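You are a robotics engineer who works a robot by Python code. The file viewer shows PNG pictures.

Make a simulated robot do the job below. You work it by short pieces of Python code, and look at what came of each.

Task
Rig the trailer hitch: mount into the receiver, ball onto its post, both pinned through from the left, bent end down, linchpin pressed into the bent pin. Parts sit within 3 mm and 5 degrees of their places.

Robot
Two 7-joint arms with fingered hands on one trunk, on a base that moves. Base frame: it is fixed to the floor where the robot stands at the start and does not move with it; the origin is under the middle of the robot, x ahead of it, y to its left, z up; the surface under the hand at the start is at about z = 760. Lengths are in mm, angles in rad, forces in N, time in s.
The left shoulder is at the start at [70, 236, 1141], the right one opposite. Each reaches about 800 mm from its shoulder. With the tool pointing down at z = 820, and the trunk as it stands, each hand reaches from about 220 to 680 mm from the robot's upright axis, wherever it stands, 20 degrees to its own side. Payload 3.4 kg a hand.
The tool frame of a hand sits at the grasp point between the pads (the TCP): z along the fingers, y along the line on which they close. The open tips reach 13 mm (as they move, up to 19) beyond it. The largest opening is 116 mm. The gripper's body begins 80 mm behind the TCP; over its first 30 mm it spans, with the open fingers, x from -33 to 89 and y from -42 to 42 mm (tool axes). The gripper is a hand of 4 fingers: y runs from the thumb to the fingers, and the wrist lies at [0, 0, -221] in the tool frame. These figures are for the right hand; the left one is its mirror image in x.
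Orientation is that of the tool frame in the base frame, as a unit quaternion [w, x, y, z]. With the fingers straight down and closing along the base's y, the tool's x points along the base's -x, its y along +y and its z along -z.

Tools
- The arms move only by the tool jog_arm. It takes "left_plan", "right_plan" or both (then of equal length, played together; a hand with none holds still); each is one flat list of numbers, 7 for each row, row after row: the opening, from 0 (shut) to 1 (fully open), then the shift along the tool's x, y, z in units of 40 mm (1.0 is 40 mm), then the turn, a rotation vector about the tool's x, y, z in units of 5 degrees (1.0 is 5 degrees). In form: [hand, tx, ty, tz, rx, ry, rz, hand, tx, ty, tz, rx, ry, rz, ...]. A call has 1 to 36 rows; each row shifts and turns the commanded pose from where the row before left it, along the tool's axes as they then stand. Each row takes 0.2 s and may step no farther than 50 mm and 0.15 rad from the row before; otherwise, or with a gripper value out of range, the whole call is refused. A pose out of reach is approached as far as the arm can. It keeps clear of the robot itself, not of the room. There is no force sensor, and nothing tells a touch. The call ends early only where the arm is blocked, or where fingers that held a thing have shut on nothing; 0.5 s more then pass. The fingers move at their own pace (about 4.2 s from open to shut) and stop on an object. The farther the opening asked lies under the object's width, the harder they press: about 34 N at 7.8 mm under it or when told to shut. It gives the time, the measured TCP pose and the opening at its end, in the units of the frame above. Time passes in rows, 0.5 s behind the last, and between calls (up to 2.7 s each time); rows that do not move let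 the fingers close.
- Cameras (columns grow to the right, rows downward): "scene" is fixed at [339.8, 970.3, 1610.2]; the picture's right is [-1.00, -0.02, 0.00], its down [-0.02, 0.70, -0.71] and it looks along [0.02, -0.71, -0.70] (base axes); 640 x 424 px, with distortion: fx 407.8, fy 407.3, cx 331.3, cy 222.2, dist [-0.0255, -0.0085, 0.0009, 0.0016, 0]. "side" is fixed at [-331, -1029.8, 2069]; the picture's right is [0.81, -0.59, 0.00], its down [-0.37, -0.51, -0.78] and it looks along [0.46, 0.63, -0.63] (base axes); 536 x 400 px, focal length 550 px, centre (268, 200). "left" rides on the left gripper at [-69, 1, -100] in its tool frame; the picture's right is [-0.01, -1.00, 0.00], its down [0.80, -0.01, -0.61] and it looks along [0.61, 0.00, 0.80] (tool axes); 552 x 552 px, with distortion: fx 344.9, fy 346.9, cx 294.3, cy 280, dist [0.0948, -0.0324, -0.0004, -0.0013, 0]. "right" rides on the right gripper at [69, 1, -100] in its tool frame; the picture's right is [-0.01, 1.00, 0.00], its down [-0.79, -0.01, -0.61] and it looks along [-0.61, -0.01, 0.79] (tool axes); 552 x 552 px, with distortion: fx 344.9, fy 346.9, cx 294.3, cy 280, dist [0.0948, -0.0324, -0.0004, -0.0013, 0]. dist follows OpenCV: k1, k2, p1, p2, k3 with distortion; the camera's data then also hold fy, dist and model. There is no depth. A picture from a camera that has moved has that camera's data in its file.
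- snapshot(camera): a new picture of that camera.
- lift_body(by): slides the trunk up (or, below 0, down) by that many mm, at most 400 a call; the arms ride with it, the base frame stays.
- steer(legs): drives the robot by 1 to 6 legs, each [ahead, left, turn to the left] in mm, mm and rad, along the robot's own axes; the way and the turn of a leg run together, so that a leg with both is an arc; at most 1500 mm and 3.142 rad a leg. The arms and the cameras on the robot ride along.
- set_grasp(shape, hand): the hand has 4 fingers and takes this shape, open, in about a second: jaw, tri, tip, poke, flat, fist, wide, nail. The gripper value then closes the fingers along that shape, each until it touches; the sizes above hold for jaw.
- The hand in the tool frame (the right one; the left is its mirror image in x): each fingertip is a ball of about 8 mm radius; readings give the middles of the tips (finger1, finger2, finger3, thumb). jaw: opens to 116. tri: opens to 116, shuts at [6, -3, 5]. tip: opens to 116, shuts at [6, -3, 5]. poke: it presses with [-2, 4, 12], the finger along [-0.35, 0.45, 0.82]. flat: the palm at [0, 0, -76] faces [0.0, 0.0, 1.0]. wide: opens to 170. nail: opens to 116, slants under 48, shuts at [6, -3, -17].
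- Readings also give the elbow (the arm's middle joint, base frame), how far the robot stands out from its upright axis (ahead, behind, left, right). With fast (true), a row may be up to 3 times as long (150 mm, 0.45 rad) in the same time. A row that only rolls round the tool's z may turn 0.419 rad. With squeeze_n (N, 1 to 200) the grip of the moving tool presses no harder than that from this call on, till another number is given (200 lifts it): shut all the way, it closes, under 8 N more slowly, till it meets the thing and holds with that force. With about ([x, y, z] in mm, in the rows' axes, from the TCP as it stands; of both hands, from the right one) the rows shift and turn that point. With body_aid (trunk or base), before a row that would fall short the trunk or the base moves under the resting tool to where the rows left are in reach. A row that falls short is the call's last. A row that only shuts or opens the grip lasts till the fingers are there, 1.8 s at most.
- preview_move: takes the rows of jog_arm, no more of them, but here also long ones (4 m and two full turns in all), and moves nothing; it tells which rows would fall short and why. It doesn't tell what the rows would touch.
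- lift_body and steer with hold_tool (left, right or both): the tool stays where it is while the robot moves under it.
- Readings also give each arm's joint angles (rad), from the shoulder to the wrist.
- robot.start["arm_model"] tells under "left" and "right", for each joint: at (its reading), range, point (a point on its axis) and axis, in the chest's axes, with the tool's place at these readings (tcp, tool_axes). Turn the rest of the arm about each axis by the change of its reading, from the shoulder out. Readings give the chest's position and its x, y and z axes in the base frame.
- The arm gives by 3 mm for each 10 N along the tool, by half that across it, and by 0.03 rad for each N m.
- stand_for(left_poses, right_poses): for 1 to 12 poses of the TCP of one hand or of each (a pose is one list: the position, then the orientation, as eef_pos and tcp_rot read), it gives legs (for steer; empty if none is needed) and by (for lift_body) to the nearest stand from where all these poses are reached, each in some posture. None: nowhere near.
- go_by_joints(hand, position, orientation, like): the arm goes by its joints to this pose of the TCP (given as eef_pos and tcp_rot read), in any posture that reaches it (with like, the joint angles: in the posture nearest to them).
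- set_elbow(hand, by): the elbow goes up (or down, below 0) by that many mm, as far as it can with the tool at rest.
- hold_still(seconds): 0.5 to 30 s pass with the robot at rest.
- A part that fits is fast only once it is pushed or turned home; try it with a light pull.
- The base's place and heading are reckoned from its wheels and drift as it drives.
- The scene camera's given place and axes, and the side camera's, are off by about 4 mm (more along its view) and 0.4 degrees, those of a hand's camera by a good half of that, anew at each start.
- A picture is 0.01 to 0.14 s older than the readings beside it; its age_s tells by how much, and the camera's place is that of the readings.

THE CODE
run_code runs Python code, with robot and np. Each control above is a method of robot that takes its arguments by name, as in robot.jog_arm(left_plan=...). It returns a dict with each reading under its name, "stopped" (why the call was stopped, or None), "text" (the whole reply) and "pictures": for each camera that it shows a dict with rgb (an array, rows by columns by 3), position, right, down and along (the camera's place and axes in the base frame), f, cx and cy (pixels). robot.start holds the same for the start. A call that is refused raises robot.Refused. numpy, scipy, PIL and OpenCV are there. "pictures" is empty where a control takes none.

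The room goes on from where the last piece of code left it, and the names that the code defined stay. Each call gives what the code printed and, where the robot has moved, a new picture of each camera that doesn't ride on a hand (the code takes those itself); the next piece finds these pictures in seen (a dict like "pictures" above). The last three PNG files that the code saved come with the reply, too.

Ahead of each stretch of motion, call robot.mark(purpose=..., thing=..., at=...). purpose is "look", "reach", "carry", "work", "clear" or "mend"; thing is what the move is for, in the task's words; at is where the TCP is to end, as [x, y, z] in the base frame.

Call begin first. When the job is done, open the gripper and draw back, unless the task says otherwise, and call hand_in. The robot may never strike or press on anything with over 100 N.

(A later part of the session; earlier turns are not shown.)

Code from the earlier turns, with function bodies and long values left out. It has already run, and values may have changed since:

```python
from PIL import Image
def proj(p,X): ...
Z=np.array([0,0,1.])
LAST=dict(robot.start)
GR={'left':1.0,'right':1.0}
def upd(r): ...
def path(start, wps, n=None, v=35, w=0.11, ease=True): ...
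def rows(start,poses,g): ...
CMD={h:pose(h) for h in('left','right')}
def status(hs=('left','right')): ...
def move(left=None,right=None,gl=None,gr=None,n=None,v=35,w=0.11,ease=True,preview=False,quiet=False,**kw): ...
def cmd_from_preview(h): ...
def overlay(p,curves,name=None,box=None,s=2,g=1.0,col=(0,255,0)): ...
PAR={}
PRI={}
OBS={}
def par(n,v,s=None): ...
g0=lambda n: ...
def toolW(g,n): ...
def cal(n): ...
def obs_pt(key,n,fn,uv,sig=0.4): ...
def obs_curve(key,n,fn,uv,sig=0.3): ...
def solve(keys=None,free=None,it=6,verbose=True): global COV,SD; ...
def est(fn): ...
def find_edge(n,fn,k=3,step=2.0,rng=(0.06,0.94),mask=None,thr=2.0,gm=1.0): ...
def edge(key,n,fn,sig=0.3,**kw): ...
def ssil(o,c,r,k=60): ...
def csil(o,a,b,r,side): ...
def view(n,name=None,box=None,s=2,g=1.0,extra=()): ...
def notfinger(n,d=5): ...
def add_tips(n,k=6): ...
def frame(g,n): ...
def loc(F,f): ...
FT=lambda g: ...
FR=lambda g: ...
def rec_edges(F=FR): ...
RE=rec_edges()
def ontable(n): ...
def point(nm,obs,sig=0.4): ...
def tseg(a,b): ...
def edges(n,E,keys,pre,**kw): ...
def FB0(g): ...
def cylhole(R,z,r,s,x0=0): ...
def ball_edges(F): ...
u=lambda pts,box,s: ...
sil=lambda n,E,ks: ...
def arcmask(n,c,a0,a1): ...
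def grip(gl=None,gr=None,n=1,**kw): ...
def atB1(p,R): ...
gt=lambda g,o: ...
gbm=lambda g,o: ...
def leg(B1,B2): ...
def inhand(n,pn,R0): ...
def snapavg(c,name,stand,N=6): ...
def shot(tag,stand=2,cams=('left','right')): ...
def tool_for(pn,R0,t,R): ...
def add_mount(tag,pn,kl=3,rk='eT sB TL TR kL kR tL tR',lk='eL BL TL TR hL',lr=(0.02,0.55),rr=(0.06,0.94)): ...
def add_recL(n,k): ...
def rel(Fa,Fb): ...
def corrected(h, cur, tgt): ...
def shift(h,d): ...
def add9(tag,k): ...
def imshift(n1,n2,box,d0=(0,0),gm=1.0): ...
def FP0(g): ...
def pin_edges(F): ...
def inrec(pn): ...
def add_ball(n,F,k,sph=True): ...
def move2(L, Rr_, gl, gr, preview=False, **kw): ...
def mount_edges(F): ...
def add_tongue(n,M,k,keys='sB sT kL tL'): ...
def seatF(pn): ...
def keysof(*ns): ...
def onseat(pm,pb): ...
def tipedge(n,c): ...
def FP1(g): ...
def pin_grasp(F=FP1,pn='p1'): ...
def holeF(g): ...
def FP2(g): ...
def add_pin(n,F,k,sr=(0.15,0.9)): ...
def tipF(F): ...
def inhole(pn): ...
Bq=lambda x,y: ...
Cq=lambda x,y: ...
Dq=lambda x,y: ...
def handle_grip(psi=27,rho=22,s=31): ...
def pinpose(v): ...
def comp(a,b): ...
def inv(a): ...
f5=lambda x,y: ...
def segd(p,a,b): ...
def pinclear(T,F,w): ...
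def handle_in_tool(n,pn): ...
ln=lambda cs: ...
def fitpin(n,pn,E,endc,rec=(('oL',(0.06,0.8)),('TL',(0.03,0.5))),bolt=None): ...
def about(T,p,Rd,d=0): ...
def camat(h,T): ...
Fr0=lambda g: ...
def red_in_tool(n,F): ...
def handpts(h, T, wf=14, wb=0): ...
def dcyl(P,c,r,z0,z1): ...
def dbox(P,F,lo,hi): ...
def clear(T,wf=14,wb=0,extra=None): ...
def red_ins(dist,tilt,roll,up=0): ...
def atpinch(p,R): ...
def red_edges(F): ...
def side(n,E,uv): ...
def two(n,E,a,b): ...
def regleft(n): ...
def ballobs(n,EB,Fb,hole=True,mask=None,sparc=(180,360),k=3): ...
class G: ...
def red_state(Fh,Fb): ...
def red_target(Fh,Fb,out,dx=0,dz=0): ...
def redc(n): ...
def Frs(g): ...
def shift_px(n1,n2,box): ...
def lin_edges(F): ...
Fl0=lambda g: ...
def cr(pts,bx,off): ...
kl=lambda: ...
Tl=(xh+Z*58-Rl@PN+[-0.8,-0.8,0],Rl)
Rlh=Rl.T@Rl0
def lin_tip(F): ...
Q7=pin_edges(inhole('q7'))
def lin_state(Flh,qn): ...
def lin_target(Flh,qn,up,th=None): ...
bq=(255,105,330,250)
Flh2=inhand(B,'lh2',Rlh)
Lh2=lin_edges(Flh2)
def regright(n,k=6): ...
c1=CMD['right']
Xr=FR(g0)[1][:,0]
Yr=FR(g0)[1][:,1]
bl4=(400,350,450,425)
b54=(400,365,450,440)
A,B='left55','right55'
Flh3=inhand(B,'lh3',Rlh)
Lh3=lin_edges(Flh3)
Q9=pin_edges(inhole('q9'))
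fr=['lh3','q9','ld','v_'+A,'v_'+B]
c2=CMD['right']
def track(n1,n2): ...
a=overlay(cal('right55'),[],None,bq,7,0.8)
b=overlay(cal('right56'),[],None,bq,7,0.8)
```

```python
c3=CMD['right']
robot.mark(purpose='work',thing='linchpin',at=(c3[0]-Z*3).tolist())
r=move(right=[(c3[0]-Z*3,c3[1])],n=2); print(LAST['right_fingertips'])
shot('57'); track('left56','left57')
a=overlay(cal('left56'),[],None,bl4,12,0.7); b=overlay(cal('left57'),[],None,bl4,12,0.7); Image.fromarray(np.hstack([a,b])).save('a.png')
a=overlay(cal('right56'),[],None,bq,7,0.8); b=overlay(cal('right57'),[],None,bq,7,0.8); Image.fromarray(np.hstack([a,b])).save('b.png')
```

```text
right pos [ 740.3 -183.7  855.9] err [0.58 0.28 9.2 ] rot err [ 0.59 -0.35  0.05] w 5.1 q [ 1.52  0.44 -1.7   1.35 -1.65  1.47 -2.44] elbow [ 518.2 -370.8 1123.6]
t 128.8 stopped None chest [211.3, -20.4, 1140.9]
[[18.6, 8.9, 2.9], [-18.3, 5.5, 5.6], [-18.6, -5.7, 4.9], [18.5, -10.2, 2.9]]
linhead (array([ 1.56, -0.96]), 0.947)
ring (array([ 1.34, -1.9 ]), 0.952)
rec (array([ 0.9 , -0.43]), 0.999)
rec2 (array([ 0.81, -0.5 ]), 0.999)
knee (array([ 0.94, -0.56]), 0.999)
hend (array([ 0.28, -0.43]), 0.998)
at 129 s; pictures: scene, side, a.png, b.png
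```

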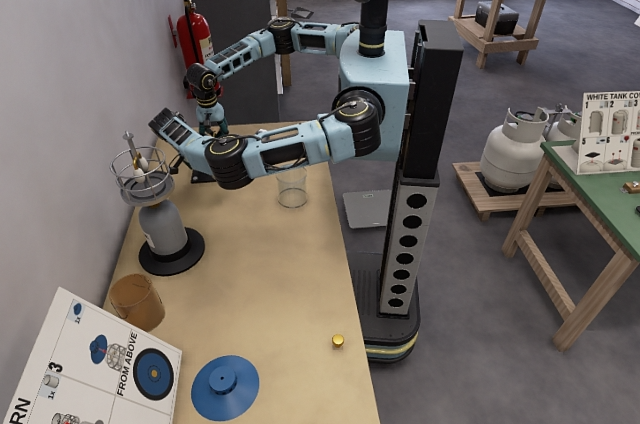

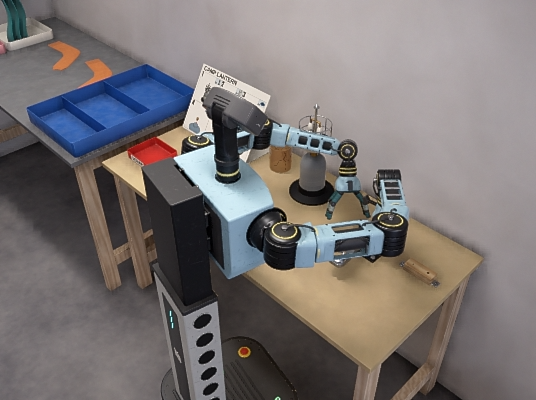

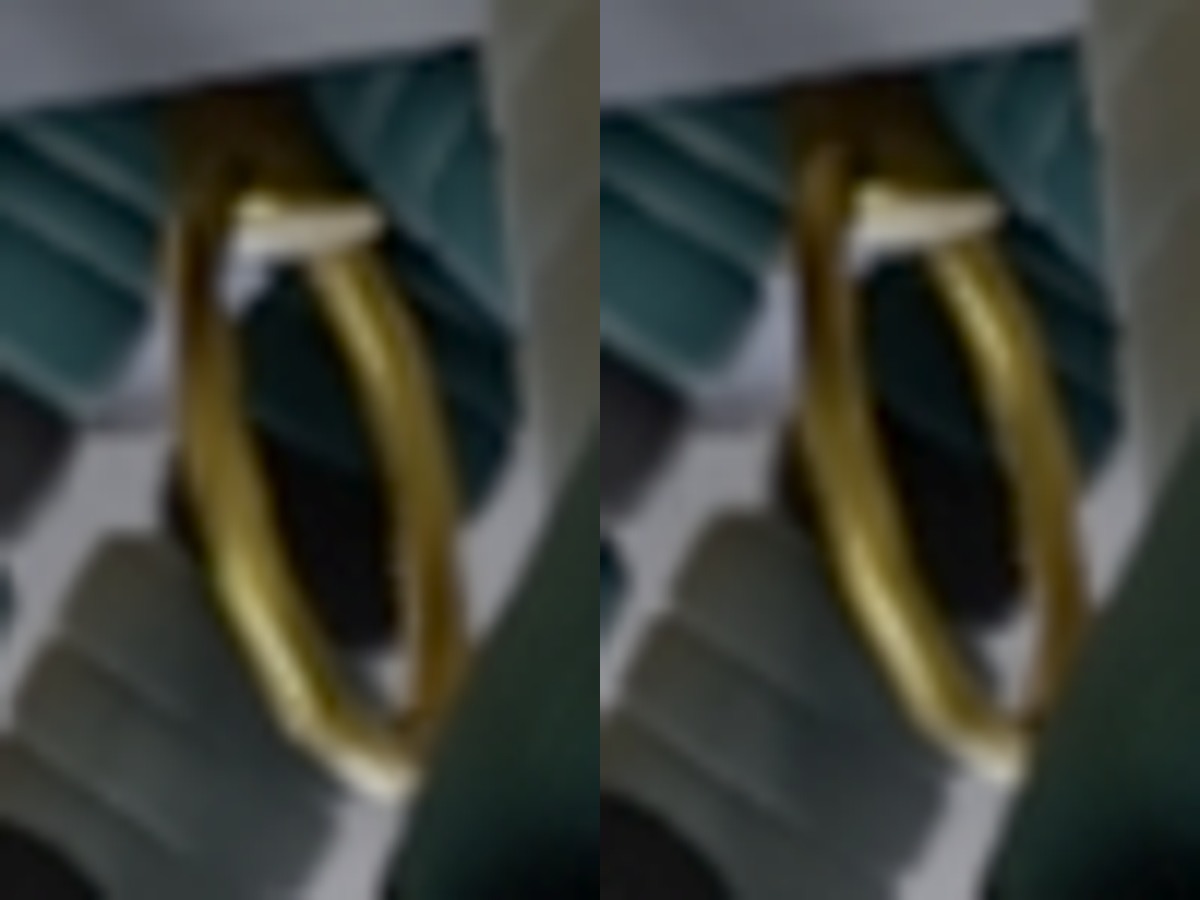

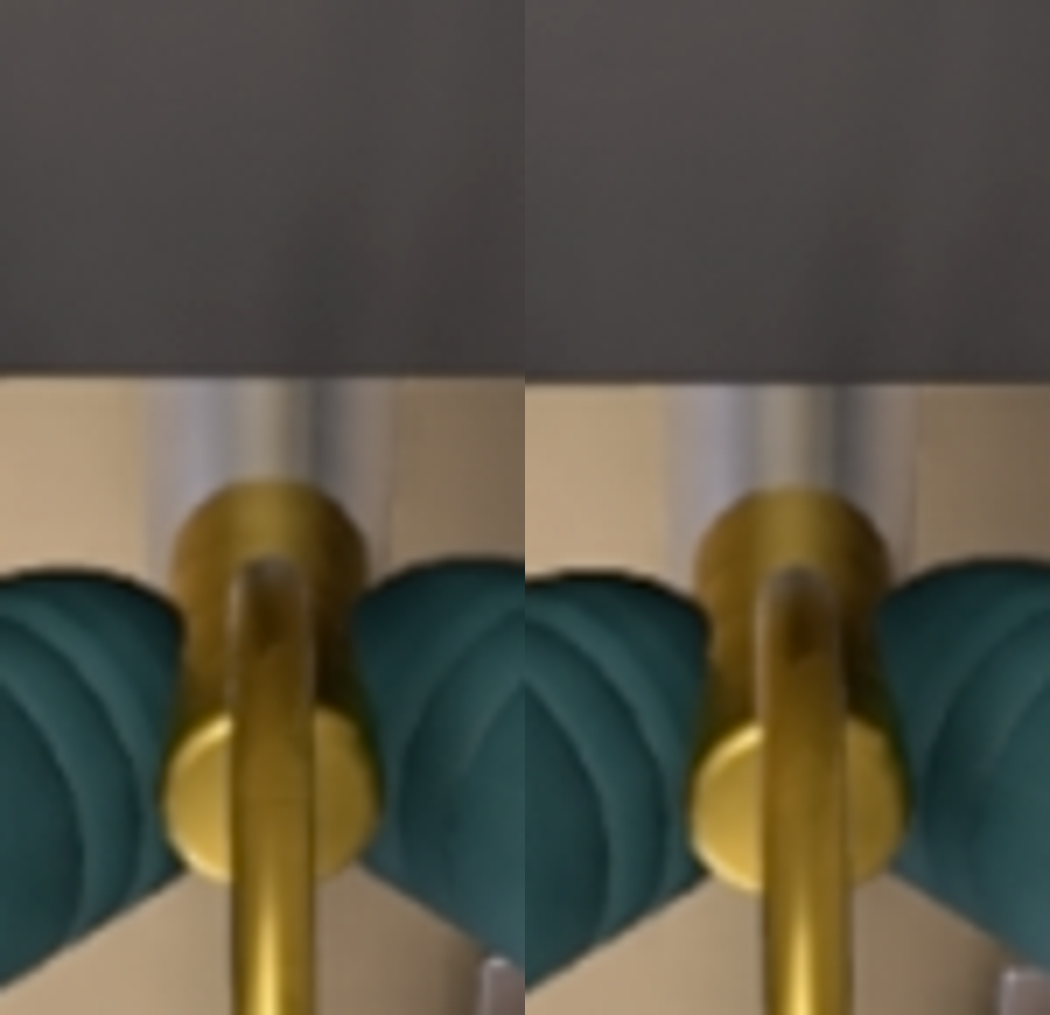

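```python
c4=CMD['right']
robot.mark(purpose='work',thing='linchpin',at=(c4[0]+Z*13.5).tolist())
r=move(right=[(c4[0]+Z*13.5,c4[1])],n=4); print(LAST['right_fingertips'])
shot('58'); track('left57','left58'); print(); track('left55','left58'); print(); track('left54','left58')
a=overlay(cal('left57'),[],None,bl4,12,0.7); b=overlay(cal('left58'),[],None,bl4,12,0.7); Image.fromarray(np.hstack([a,b])).save('a.png')
a=overlay(cal('right57'),[],None,bq,7,0.8); b=overlay(cal('right58'),[],None,bq,7,0.8); Image.fromarray(np.hstack([a,b])).save('b.png')
```

```text
right pos [ 740.1 -184.5  859.8] err [ 0.38 -0.52 -0.4 ] rot err [ 0.   -0.14  0.04] w 4.7 q [ 1.53  0.45 -1.7   1.36 -1.65  1.49 -2.42] elbow [ 514.8 -371.1 1126.7]
t 130.1 stopped None chest [214.9, -20.1, 1140.6]
[[19.8, 8.4, 3.9], [-18.3, 5.5, 5.6], [-19.5, -5.3, 5.1], [18.5, -10.2, 2.9]]
linhead None
ring None
rec (array([-2.08,  1.02]), 0.998)
rec2 (array([-2.02,  1.17]), 0.999)
knee (array([-2.36,  0.84]), 0.998)
hend (array([-1.42,  0.02]), 0.995)

linhead (array([-1.76,  0.24]), 0.926)
ring (array([-1.73,  0.04]), 0.967)
rec (array([-0.77, -0.02]), 0.999)
rec2 (array([-0.93,  0.26]), 0.999)
knee (array([-1.23, -0.27]), 0.998)
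hend (array([-0.51, -1.  ]), 0.997)

linhead None
ring None
rec (array([-0.28,  0.49]), 0.998)
rec2 (array([-0.35,  0.39]), 0.999)
knee (array([-0.4 ,  0.07]), 0.999)
hend (array([-2.07, -0.33]), 0.993)
at 130 s; pictures: scene, side, a.png, b.png
```

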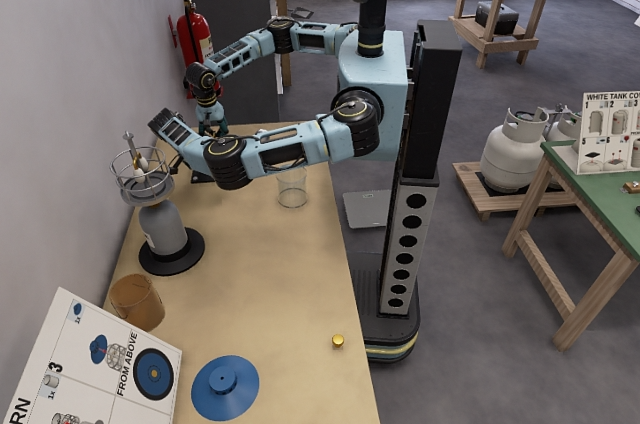

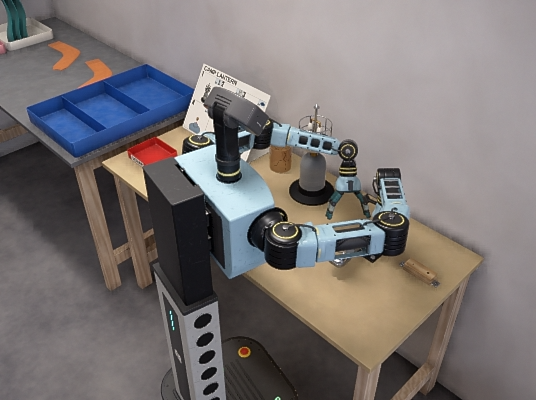

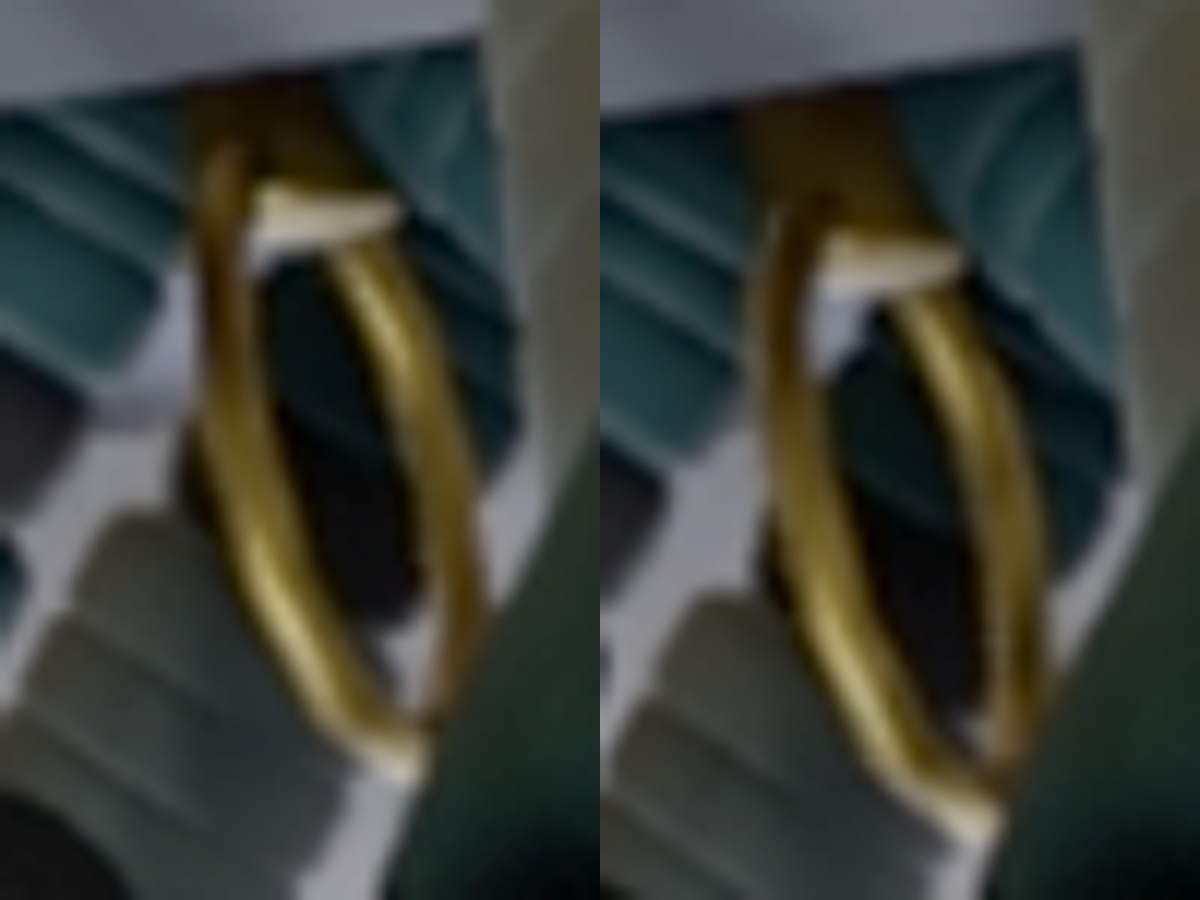

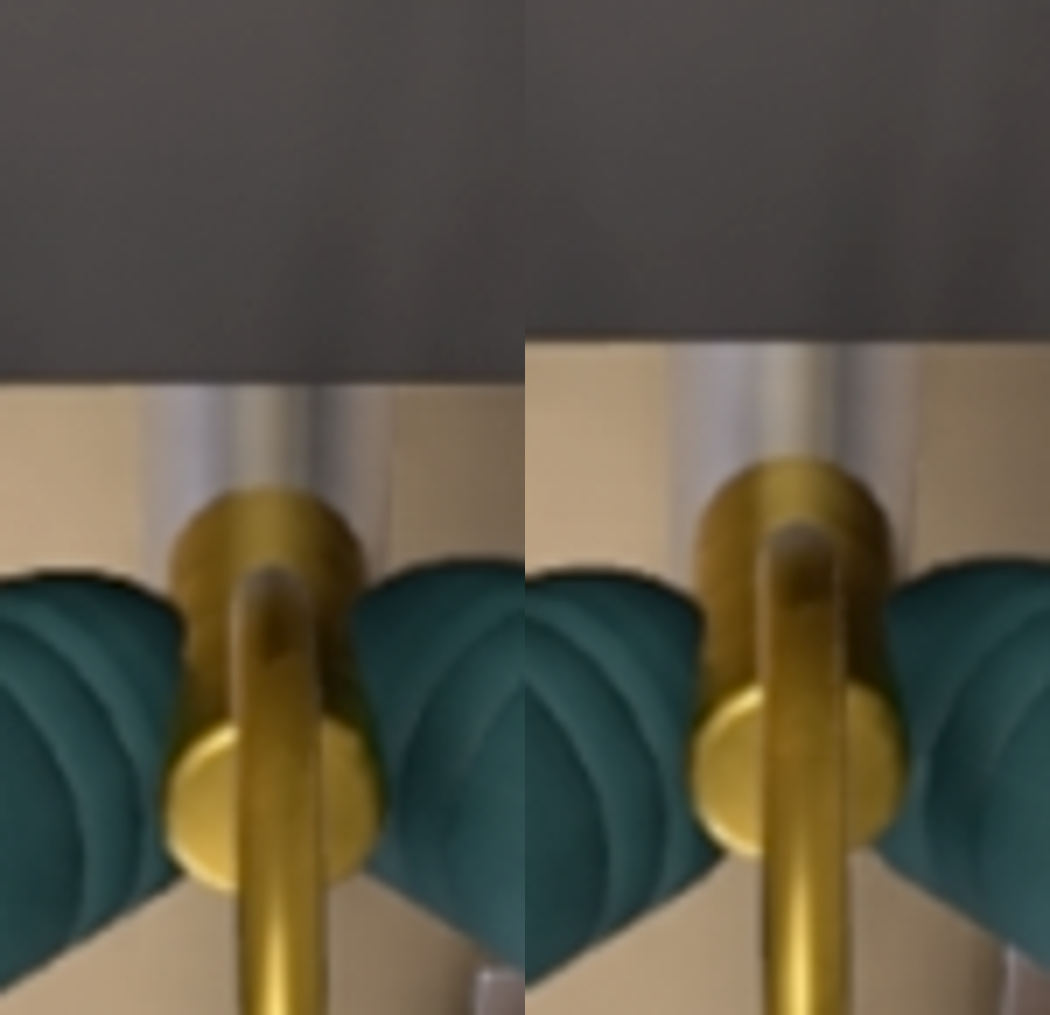

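```python
cm={'53':Tl[0],'54':c1[0],'55':c2[0],'56':c3[0],'57':c4[0],'58':CMD['right'][0]}
def analyse(tg,prev):
    A,B='left'+tg,'right'+tg
    for n in (A,B):
        PRI['v_'+n][1][:]=[1.2,1.2,1.2,0.15,0.15,0.15]
    qn='qq'+tg; par(qn,[4.5,0,-0.1,90,0,0],[3,0.25,0.3,3,0.6,0.4]); PAR[qn][:]=PAR[prev]; E=pin_edges(inhole(qn))
    for k in keysof(A):
        if k[1] in('ph+1','ph-1'): OBS.pop(k)
    regleft(A); edge('rTR',A,RE['TR'],k=2,rng=(0.15,0.45)); kr=[(A,x) for x in ('roL','rTL','rBL','rTR','bFL','bNL') if (A,x) in OBS]
    for b,bx in (('bFL',(464,90,512,136)),('bNL',(294,194,326,222))):
        s=shift_px('left53',A,bx)[0]; obs_pt(b,A,lambda g,b=b:g(b),OBS[('left53',b)]['uv'][0]+s,0.15)
    kr=[(A,x) for x in ('roL','rTL','rBL','rTR','bFL','bNL')]; solve(kr,['v_'+A],verbose=False)
    E['knee']=lambda g,o:ssil(o,inhole(qn)(g)[0],g('pd')[0])
    for kk in (3,2):
        edges(A,E,'h+1 h-1','p',k=kk,rng=(0.1,0.95),gm=0.7)
        s=shift_px('left53',A,(326,216,358,238))[0]; obs_pt('endc',A,lambda g:E['end'](g,None)[:-1].mean(0),END0+s,0.1)
        s=shift_px('left53',A,(358,300,386,320))[0]; obs_pt('kn',A,lambda g:inhole(qn)(g)[0],KN0+s,0.1)
        solve([(A,x) for x in('ph+1','ph-1','endc','kn')],[qn],verbose=False)
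    regright(B,4)
    print(tg,'pin',PAR[qn],'hand-cmd',toolW(g0,B)[0]-cm[tg],'left hand',toolW(g0,A)[0])
END0=proj(cal('left53'),Q7['end'](g0,None)[:-1].mean(0)[None])[0]; KN0=proj(cal('left53'),inhole('q7')(g0)[0][None])[0]
prev='q7'
for tg in cm: analyse(tg,prev); prev='qq'+tg
```

```text
53 pin [ 4.24  0.1  -0.27 88.49 -0.1  -0.04] hand-cmd [ 1.64  1.05 -0.38] left hand [728.07 -24.46 850.2 ]
54 pin [ 4.22  0.1  -0.29 88.53 -0.11 -0.04] hand-cmd [0.35 0.47 0.01] left hand [728.07 -24.52 850.18]
55 pin [ 4.62  0.25 -0.09 90.48  0.22 -0.05] hand-cmd [ 0.55 -0.32  2.51] left hand [727.49 -24.91 849.76]
56 pin [ 4.64  0.24 -0.11 90.11  0.19 -0.05] hand-cmd [0.67 0.1  5.84] left hand [727.44 -24.71 850.1 ]
57 pin [ 4.8   0.27 -0.04 90.62  0.29 -0.05] hand-cmd [0.85 0.02 7.88] left hand [726.89 -24.63 850.32]
58 pin [ 5.52  0.63 -0.   89.52  0.57 -0.16] hand-cmd [ 0.54 -0.2  -1.91] left hand [728.2  -24.71 849.95]
at 130 s; pictures: none, as the robot has not moved
```

```python
c5=CMD['right']; T=(c5[0]-Yr*2.2-Xr*0.2,c5[1])
robot.mark(purpose='work',thing='linchpin',at=T[0].tolist())
r=move(right=[T],n=2); print(LAST['right_fingertips'])
shot('59'); cm['59']=T[0]; analyse('59','qq58'); track('left58','left59')
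a=overlay(cal('left58'),[],None,bl4,12,0.7); b=overlay(cal('left59'),[],None,bl4,12,0.7); Image.fromarray(np.hstack([a,b])).save('a.png')
a=overlay(cal('right58'),[],None,bq,7,0.8); b=overlay(cal('right59'),[],None,bq,7,0.8); Image.fromarray(np.hstack([a,b])).save('b.png')
```

```text
right pos [ 739.5 -185.2  859.1] err [-0.34  0.99 -1.1 ] rot err [-0.09 -0.07  0.12] w 4.0 q [ 1.53  0.45 -1.7   1.37 -1.65  1.49 -2.43] elbow [ 516.7 -372.2 1127.4]
t 131.0 stopped None chest [215.0, -20.0, 1140.6]
[[19.5, 8.3, 4.6], [-18.3, 5.5, 5.6], [-19.5, -5.3, 5.1], [18.1, -9.0, 2.2]]
59 pin [ 5.45  0.64 -0.03 89.91  0.56 -0.16] hand-cmd [ 0.79  0.45 -1.61] left hand [728.27 -24.66 849.68]
linhead (array([0.94, 0.62]), 0.975)
ring (array([0.86, 0.26]), 0.978)
rec (array([-0.04,  0.38]), 0.999)
rec2 (array([0.02, 0.33]), 0.999)
knee (array([0.05, 0.43]), 0.999)
hend (array([-0.4 ,  0.57]), 0.998)
at 131 s; pictures: scene, side, a.png, b.png
```

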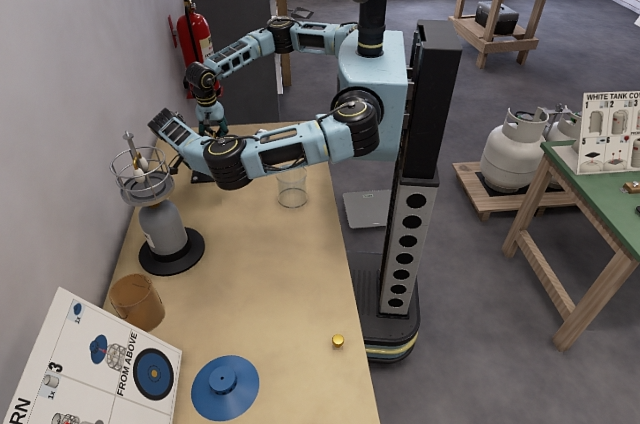

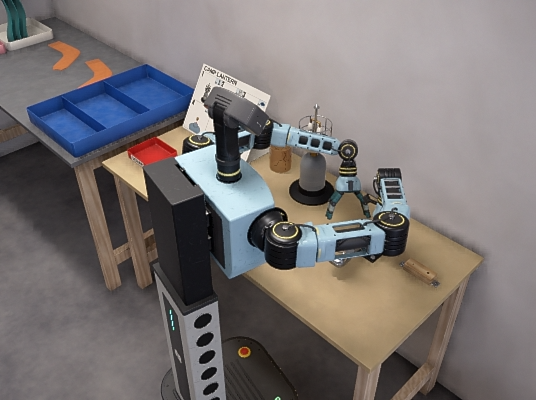

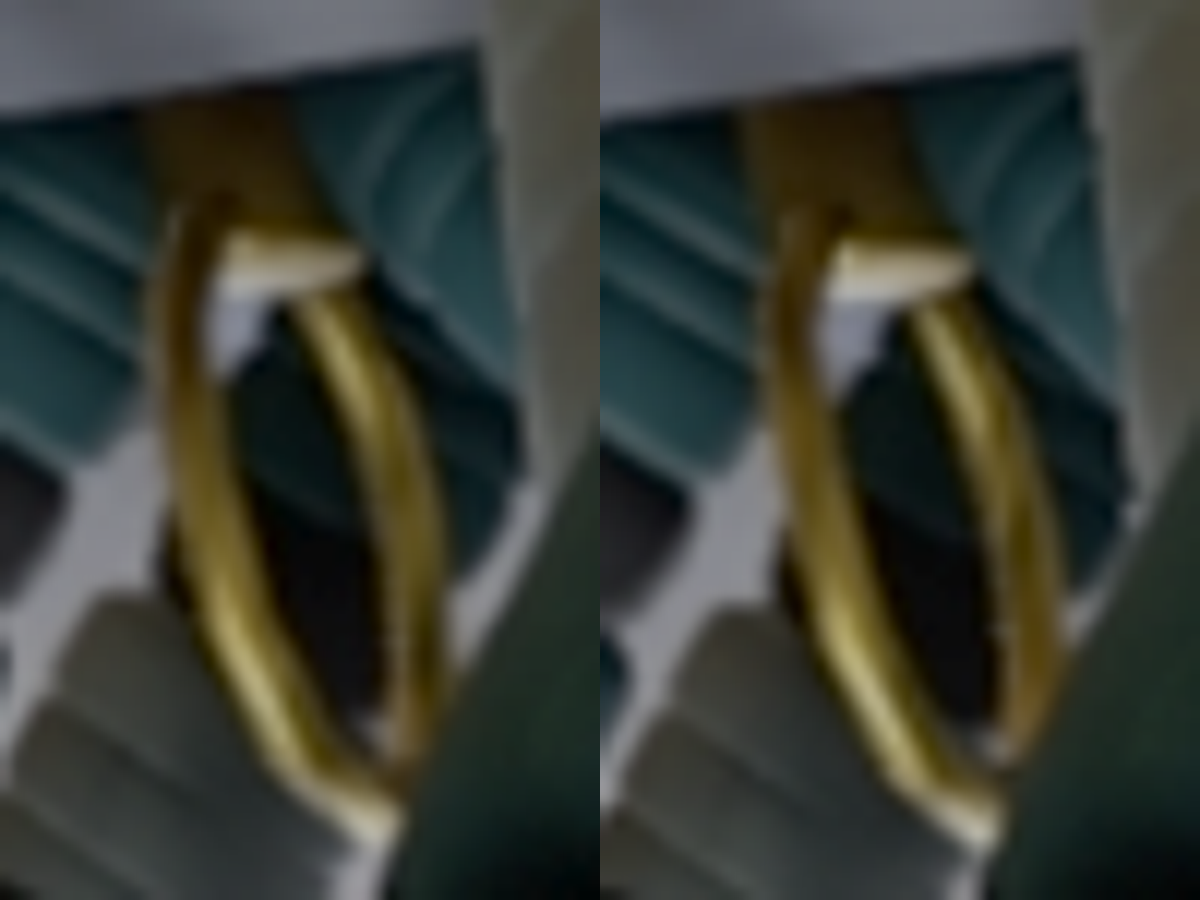

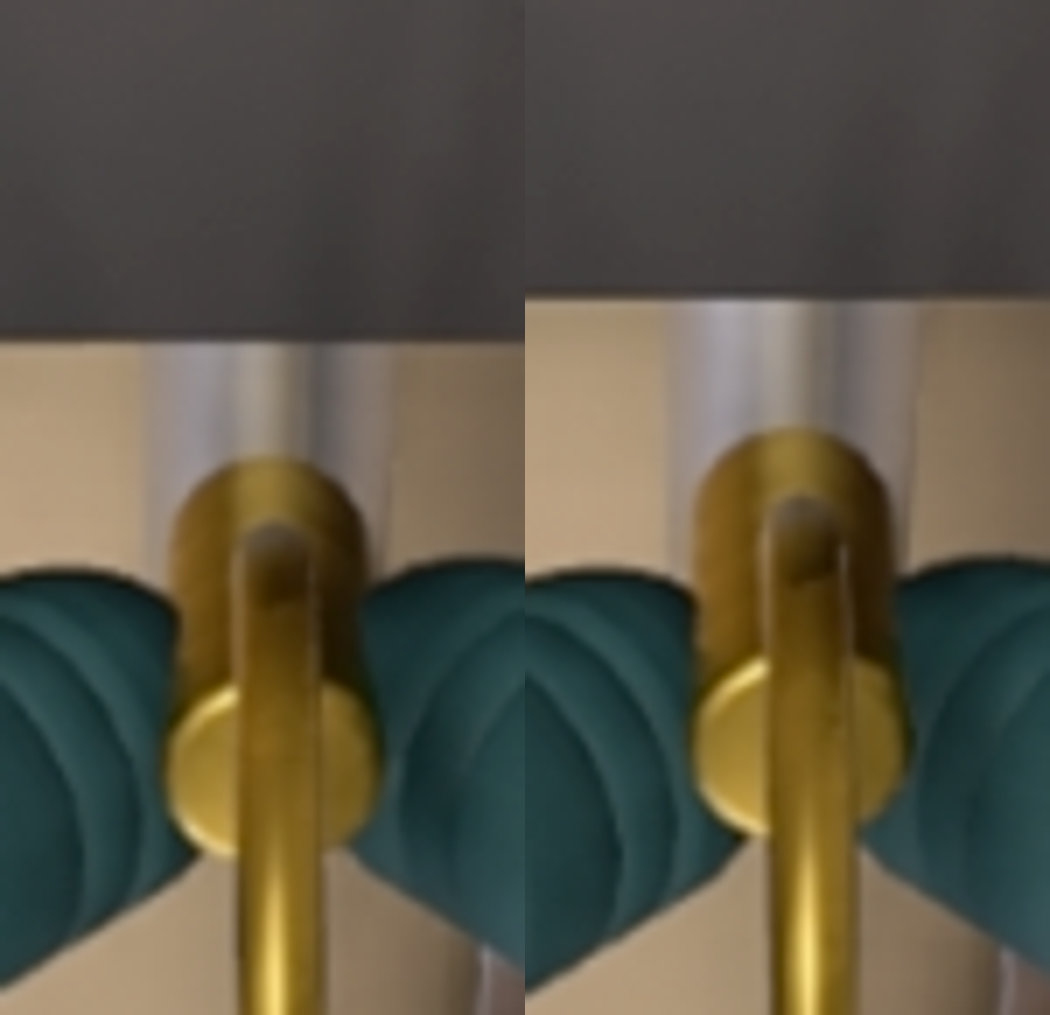

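```python
robot.mark(purpose='clear',thing='linchpin',at=CMD['right'][0].tolist())
r=grip(gr=0.15)
shot('60'); cm['60']=CMD['right'][0]; analyse('60','qq59'); track('left59','left60')
a=overlay(cal('left59'),[],None,bl4,12,0.7); b=overlay(cal('left60'),[],None,bl4,12,0.7); Image.fromarray(np.hstack([a,b])).save('a.png')
a=overlay(cal('right59'),[],None,bq,7,0.8); b=overlay(cal('right60'),[],None,bq,7,0.8); Image.fromarray(np.hstack([a,b])).save('b.png')
```

```text
right pos [ 739.7 -185.   860.5] err [-0.14  1.19  0.3 ] rot err [ 0.   -0.14  0.04] w 17.0 q [ 1.54  0.45 -1.7   1.37 -1.65  1.49 -2.43] elbow [ 516.7 -372.2 1127.4]
t 132.1 stopped None chest [214.4, -20.2, 1140.7]
right [[19.2, 17.4, 3.7], [-18.9, 17.4, 4.7], [-19.3, -16.4, 5.2], [18.3, -17.0, 4.2]]
60 pin [ 7.63  0.85  0.22 88.16  0.89 -0.3 ] hand-cmd [0.22 0.41 0.48] left hand [727.89 -24.77 849.7 ]
linhead None
ring None
rec (array([ 0.28, -0.04]), 0.999)
rec2 (array([ 0.36, -0.14]), 0.998)
knee (array([-1.07, -0.92]), 0.989)
hend (array([ 0.22, -2.68]), 0.995)
at 132 s; pictures: scene, side, a.png, b.png
```

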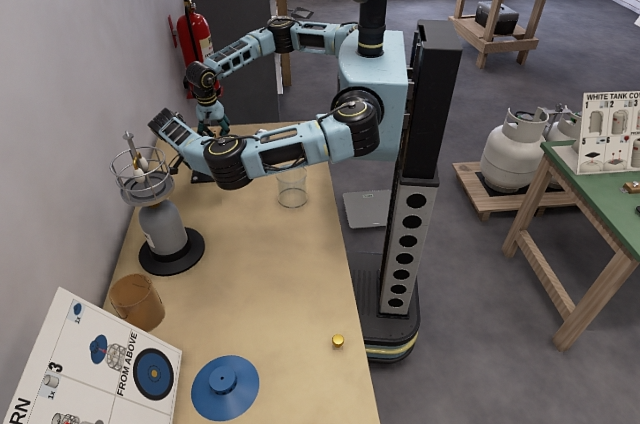

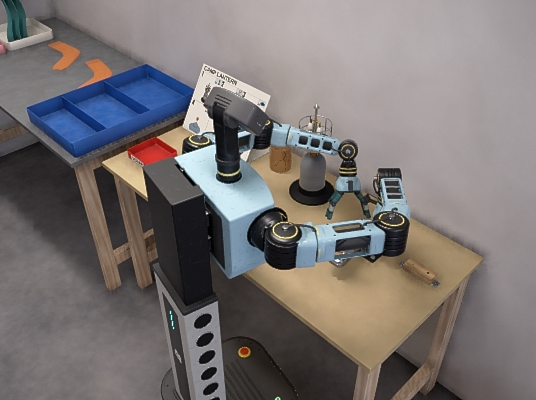

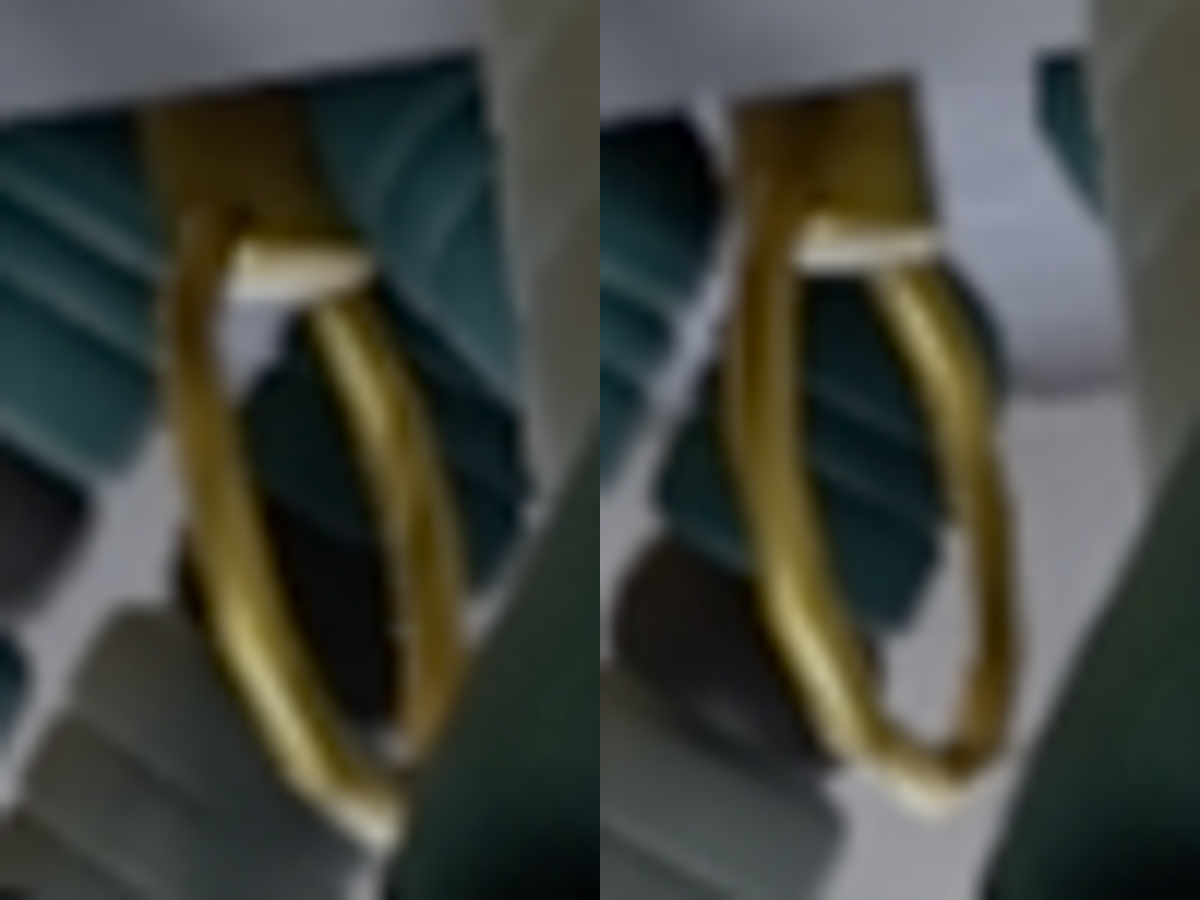

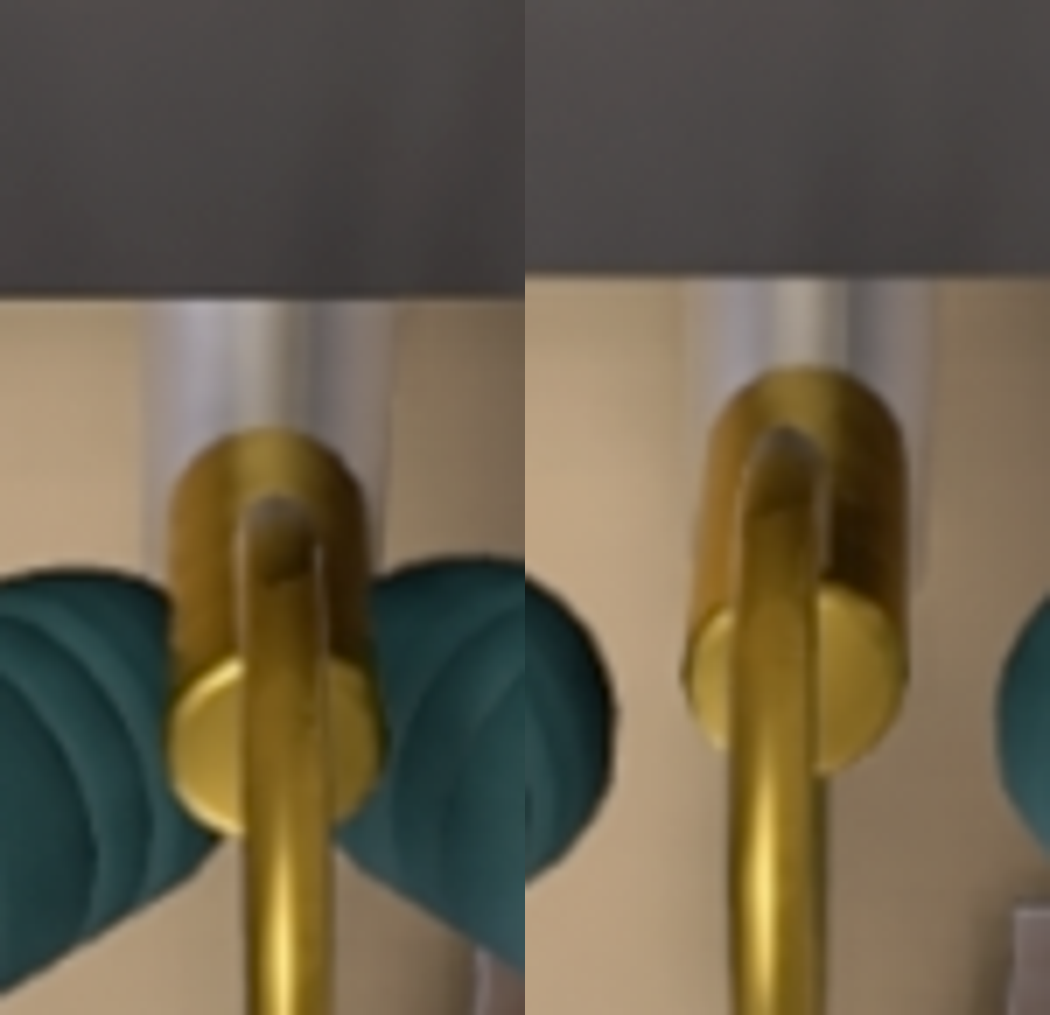

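```python
def fitlin(tg,prevh,top,bot,lc,ring,s=7,off=525):
    A,B='left'+tg,'right'+tg; hn='lh_'+tg
    par(hn,PAR[prevh],[4,3,3,3,3,2]); F=inhand(B,hn,Rlh); E=lin_edges(F)
    uu=lambda pts:u([(x-off,y) for x,y in pts],bq,s); ul=lambda pts:u([(x-600,y) for x,y in pts],bl4,12)
    obs_pt('lc',B,E['c'],uu([np.mean(top[:2],0)])[0],1); obs_pt('lc',A,E['c'],ul([lc])[0],0.4)
    solve([(B,'lc'),(A,'lc')],[hn],verbose=False); OBS.pop((B,'lc'))
    obs_curve('ltop',B,E['top'],uu(top),0.4); obs_curve('lbot',B,E['bot'],uu(bot),0.4); obs_curve('lr',A,E['ring'],ul(ring),0.6)
    solve([(B,'ltop'),(B,'lbot'),(A,'lc'),(A,'lr')],[hn]); print(PAR[hn],SD[hn])
    f=F(g0); h=holeF(g0); M=FR(g0)[1].T
    print('top',f[0],'axis at pin height rel. left hole',M@(f[0]+f[1][:,0]*26-h[0]),'dir deg',np.degrees(M@f[1][:,0])[:2],'ring',np.degrees(M@f[1][:,1])[0])
    return F
F60=fitlin('60','lh3',[(682,675),(910,682),(700,628),(725,600),(700,728),(725,752),(835,770),(885,740),(890,625),(845,588)],[(708,440),(730,400),(770,372),(808,365),(850,375),(885,403),(905,445)],(846,247),[(762,400),(780,550),(820,680),(870,765),(975,750),(992,620),(975,450),(940,340)])
t,R=toolW(g0,'right60'); f=F60(g0); print(R.T@(f[0]+f[1][:,0]*9-t))
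view('right60','a.png',bq,7,0.8)
```

```text
median rms 0.375 worst [(('right60', 'ltop'), 0.63)]
[23.12 -0.59 -1.   -0.55 -1.8   0.62] [0.18 0.09 0.29 1.14 0.4  0.53]
top [ 736.11 -163.    859.42] axis at pin height rel. left hole [ -0.45 -56.88  -0.74] dir deg [1.5  1.02] ring -0.6224437553361729
[24.16 -0.31  7.94]
at 132 s; pictures: a.png
```

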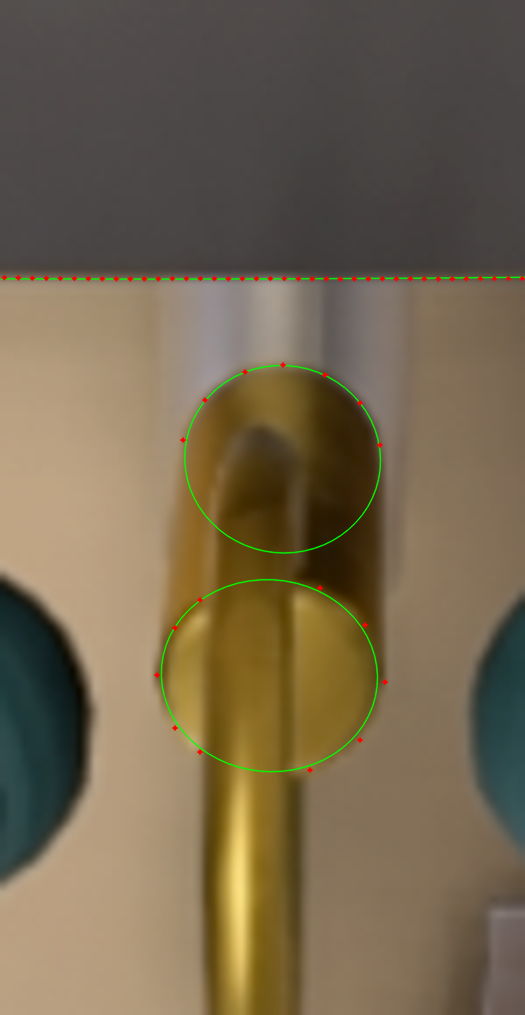

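```python
c6=CMD['right']; T1=(c6[0]+c6[1]@[5.7,0,2.9],c6[1]); T2=(T1[0]-Yr*3.8,T1[1])
robot.mark(purpose='mend',thing='bent pin, by its linchpin',at=T2[0].tolist())
P=path(c6,[T1],2)+[T1]; pl=rows(c6,P,[0.15,0.15,0.0]); pl[-6:]=[0]*6
pl+=rows(T1,path(T1,[T2],3),0.0)
r=upd(robot.jog_arm(right_plan=pl,squeeze_n=9)); GR['right']=0.0
if r['stopped']: print(r['text']); CMD['right']=cmd_from_preview('right')[:2]
else: CMD['right']=T2
status(['right']); print(LAST['right_fingertips'])
shot('61'); cm['61']=CMD['right'][0]; analyse('61','qq55')
a=overlay(cal('left60'),[],None,bl4,12,0.7); b=overlay(cal('left61'),[],None,bl4,12,0.7); Image.fromarray(np.hstack([a,b])).save('a.png')
a=overlay(cal('right55'),[],None,bq,7,0.8); b=overlay(cal('right61'),[],None,bq,7,0.8); Image.fromarray(np.hstack([a,b])).save('b.png')
```

```text
right pos [ 740.7 -182.4  856.7] err [ 1.12  2.21 -0.06] rot err [ 0.17 -0.13  0.04] w 2.7 q [ 1.53  0.44 -1.7   1.36 -1.65  1.48 -2.42] elbow [ 517.9 -368.2 1124. ]
t 134.8 stopped None chest [214.5, -19.8, 1140.7]
[[19.2, 12.5, 5.1], [-19.0, 5.8, 3.0], [-19.3, -5.1, 2.7], [19.3, -8.8, 3.6]]
61 pin [ 4.25  0.11 -0.21 92.49  0.04  0.01] hand-cmd [0.25 2.06 0.08] left hand [727.96 -24.5  849.76]
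at 135 s; pictures: scene, side, a.png, b.png
```

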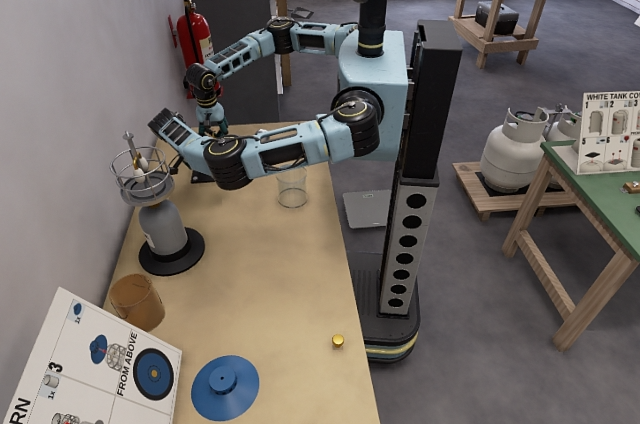

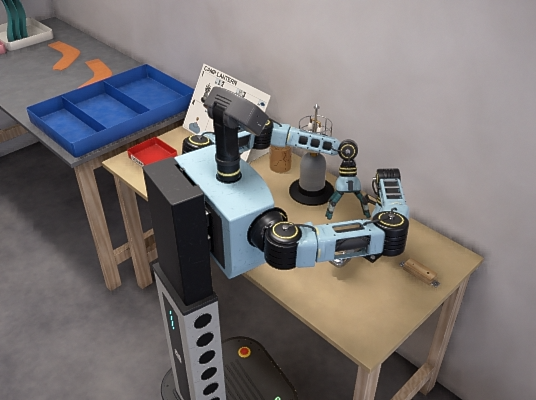

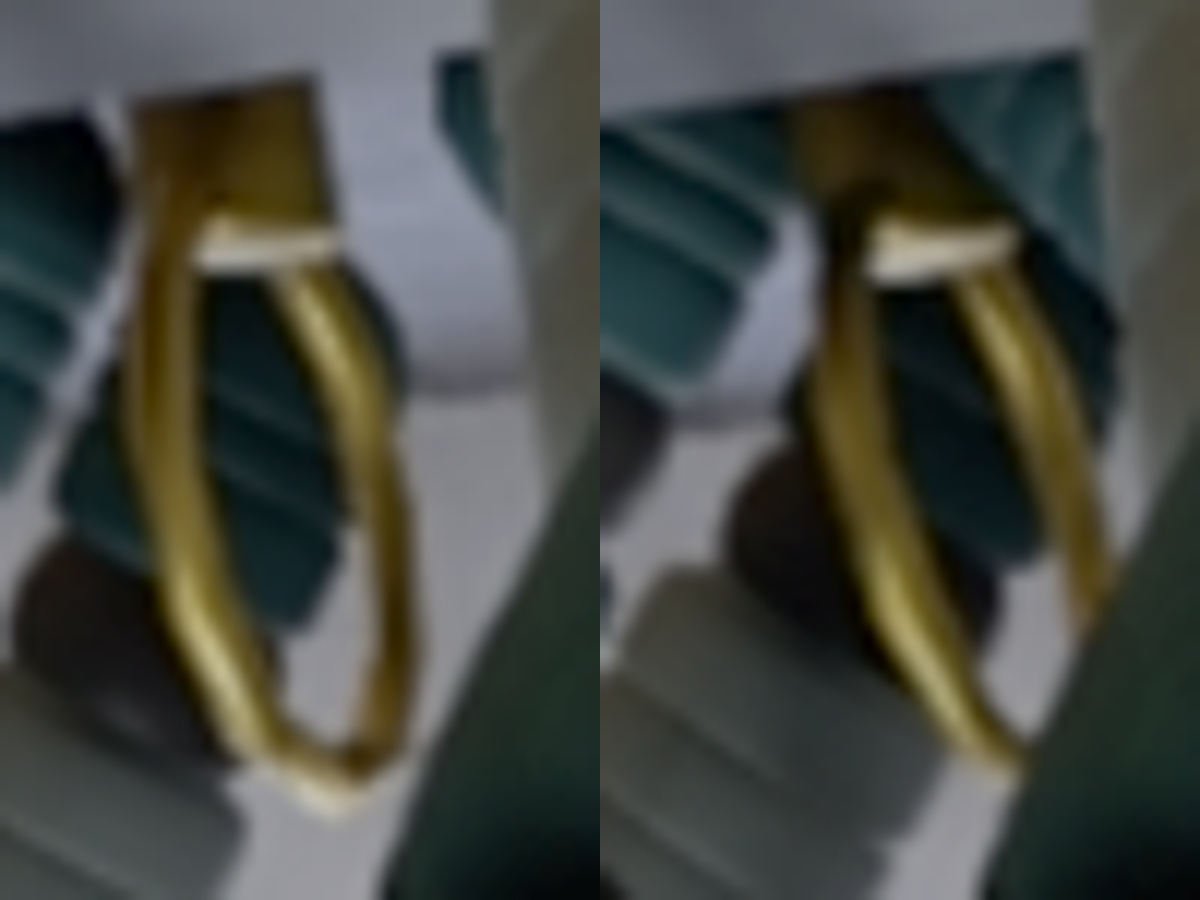

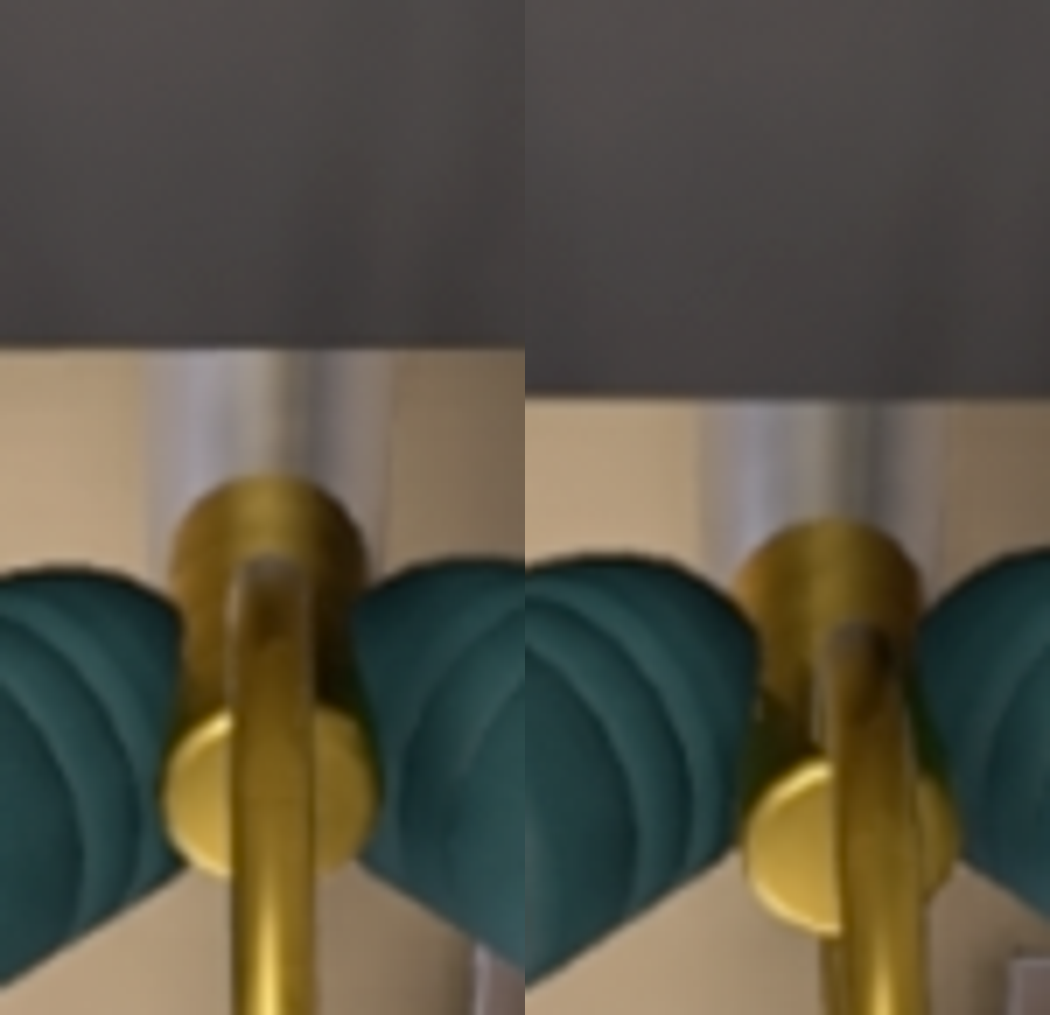

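```python
c7=CMD['right']; T3=(c7[0]+Yr*1.1-Xr*0.7,c7[1])
robot.mark(purpose='clear',thing='linchpin',at=T3[0].tolist())
pl=rows(c7,[T3],0.0)+[0.0,0,0,0,0,0,0]*2+[0.19,0,0,0,0,0,0]
r=upd(robot.jog_arm(right_plan=pl)); GR['right']=0.19
if r['stopped']: print(r['text']); CMD['right']=cmd_from_preview('right')[:2]
else: CMD['right']=T3
status(['right']); print(LAST['right_fingertips'])
shot('62'); cm['62']=CMD['right'][0]; analyse('62','qq55')
a=overlay(cal('left60'),[],None,bl4,12,0.7); b=overlay(cal('left62'),[],None,bl4,12,0.7); Image.fromarray(np.hstack([a,b])).save('a.png')
a=overlay(cal('right61'),[],None,bq,7,0.8); b=overlay(cal('right62'),[],None,bq,7,0.8); Image.fromarray(np.hstack([a,b])).save('b.png')
```

```text
right pos [ 738.5 -183.3  856.9] err [-0.23  0.33  0.14] rot err [ 0.   -0.14  0.04] w 21.8 q [ 1.53  0.45 -1.7   1.37 -1.65  1.48 -2.42] elbow [ 515.9 -370.4 1126.3]
t 136.7 stopped None chest [214.4, -20.2, 1140.7]
[[18.8, 19.9, 5.1], [-18.6, 18.7, 5.2], [-19.1, -19.3, 4.2], [18.5, -19.0, 5.2]]
62 pin [ 4.27  0.16 -0.21 92.81  0.1   0.  ] hand-cmd [ 0.05  0.41 -0.23] left hand [727.93 -24.73 849.81]
at 137 s; pictures: scene, side, a.png, b.png
```

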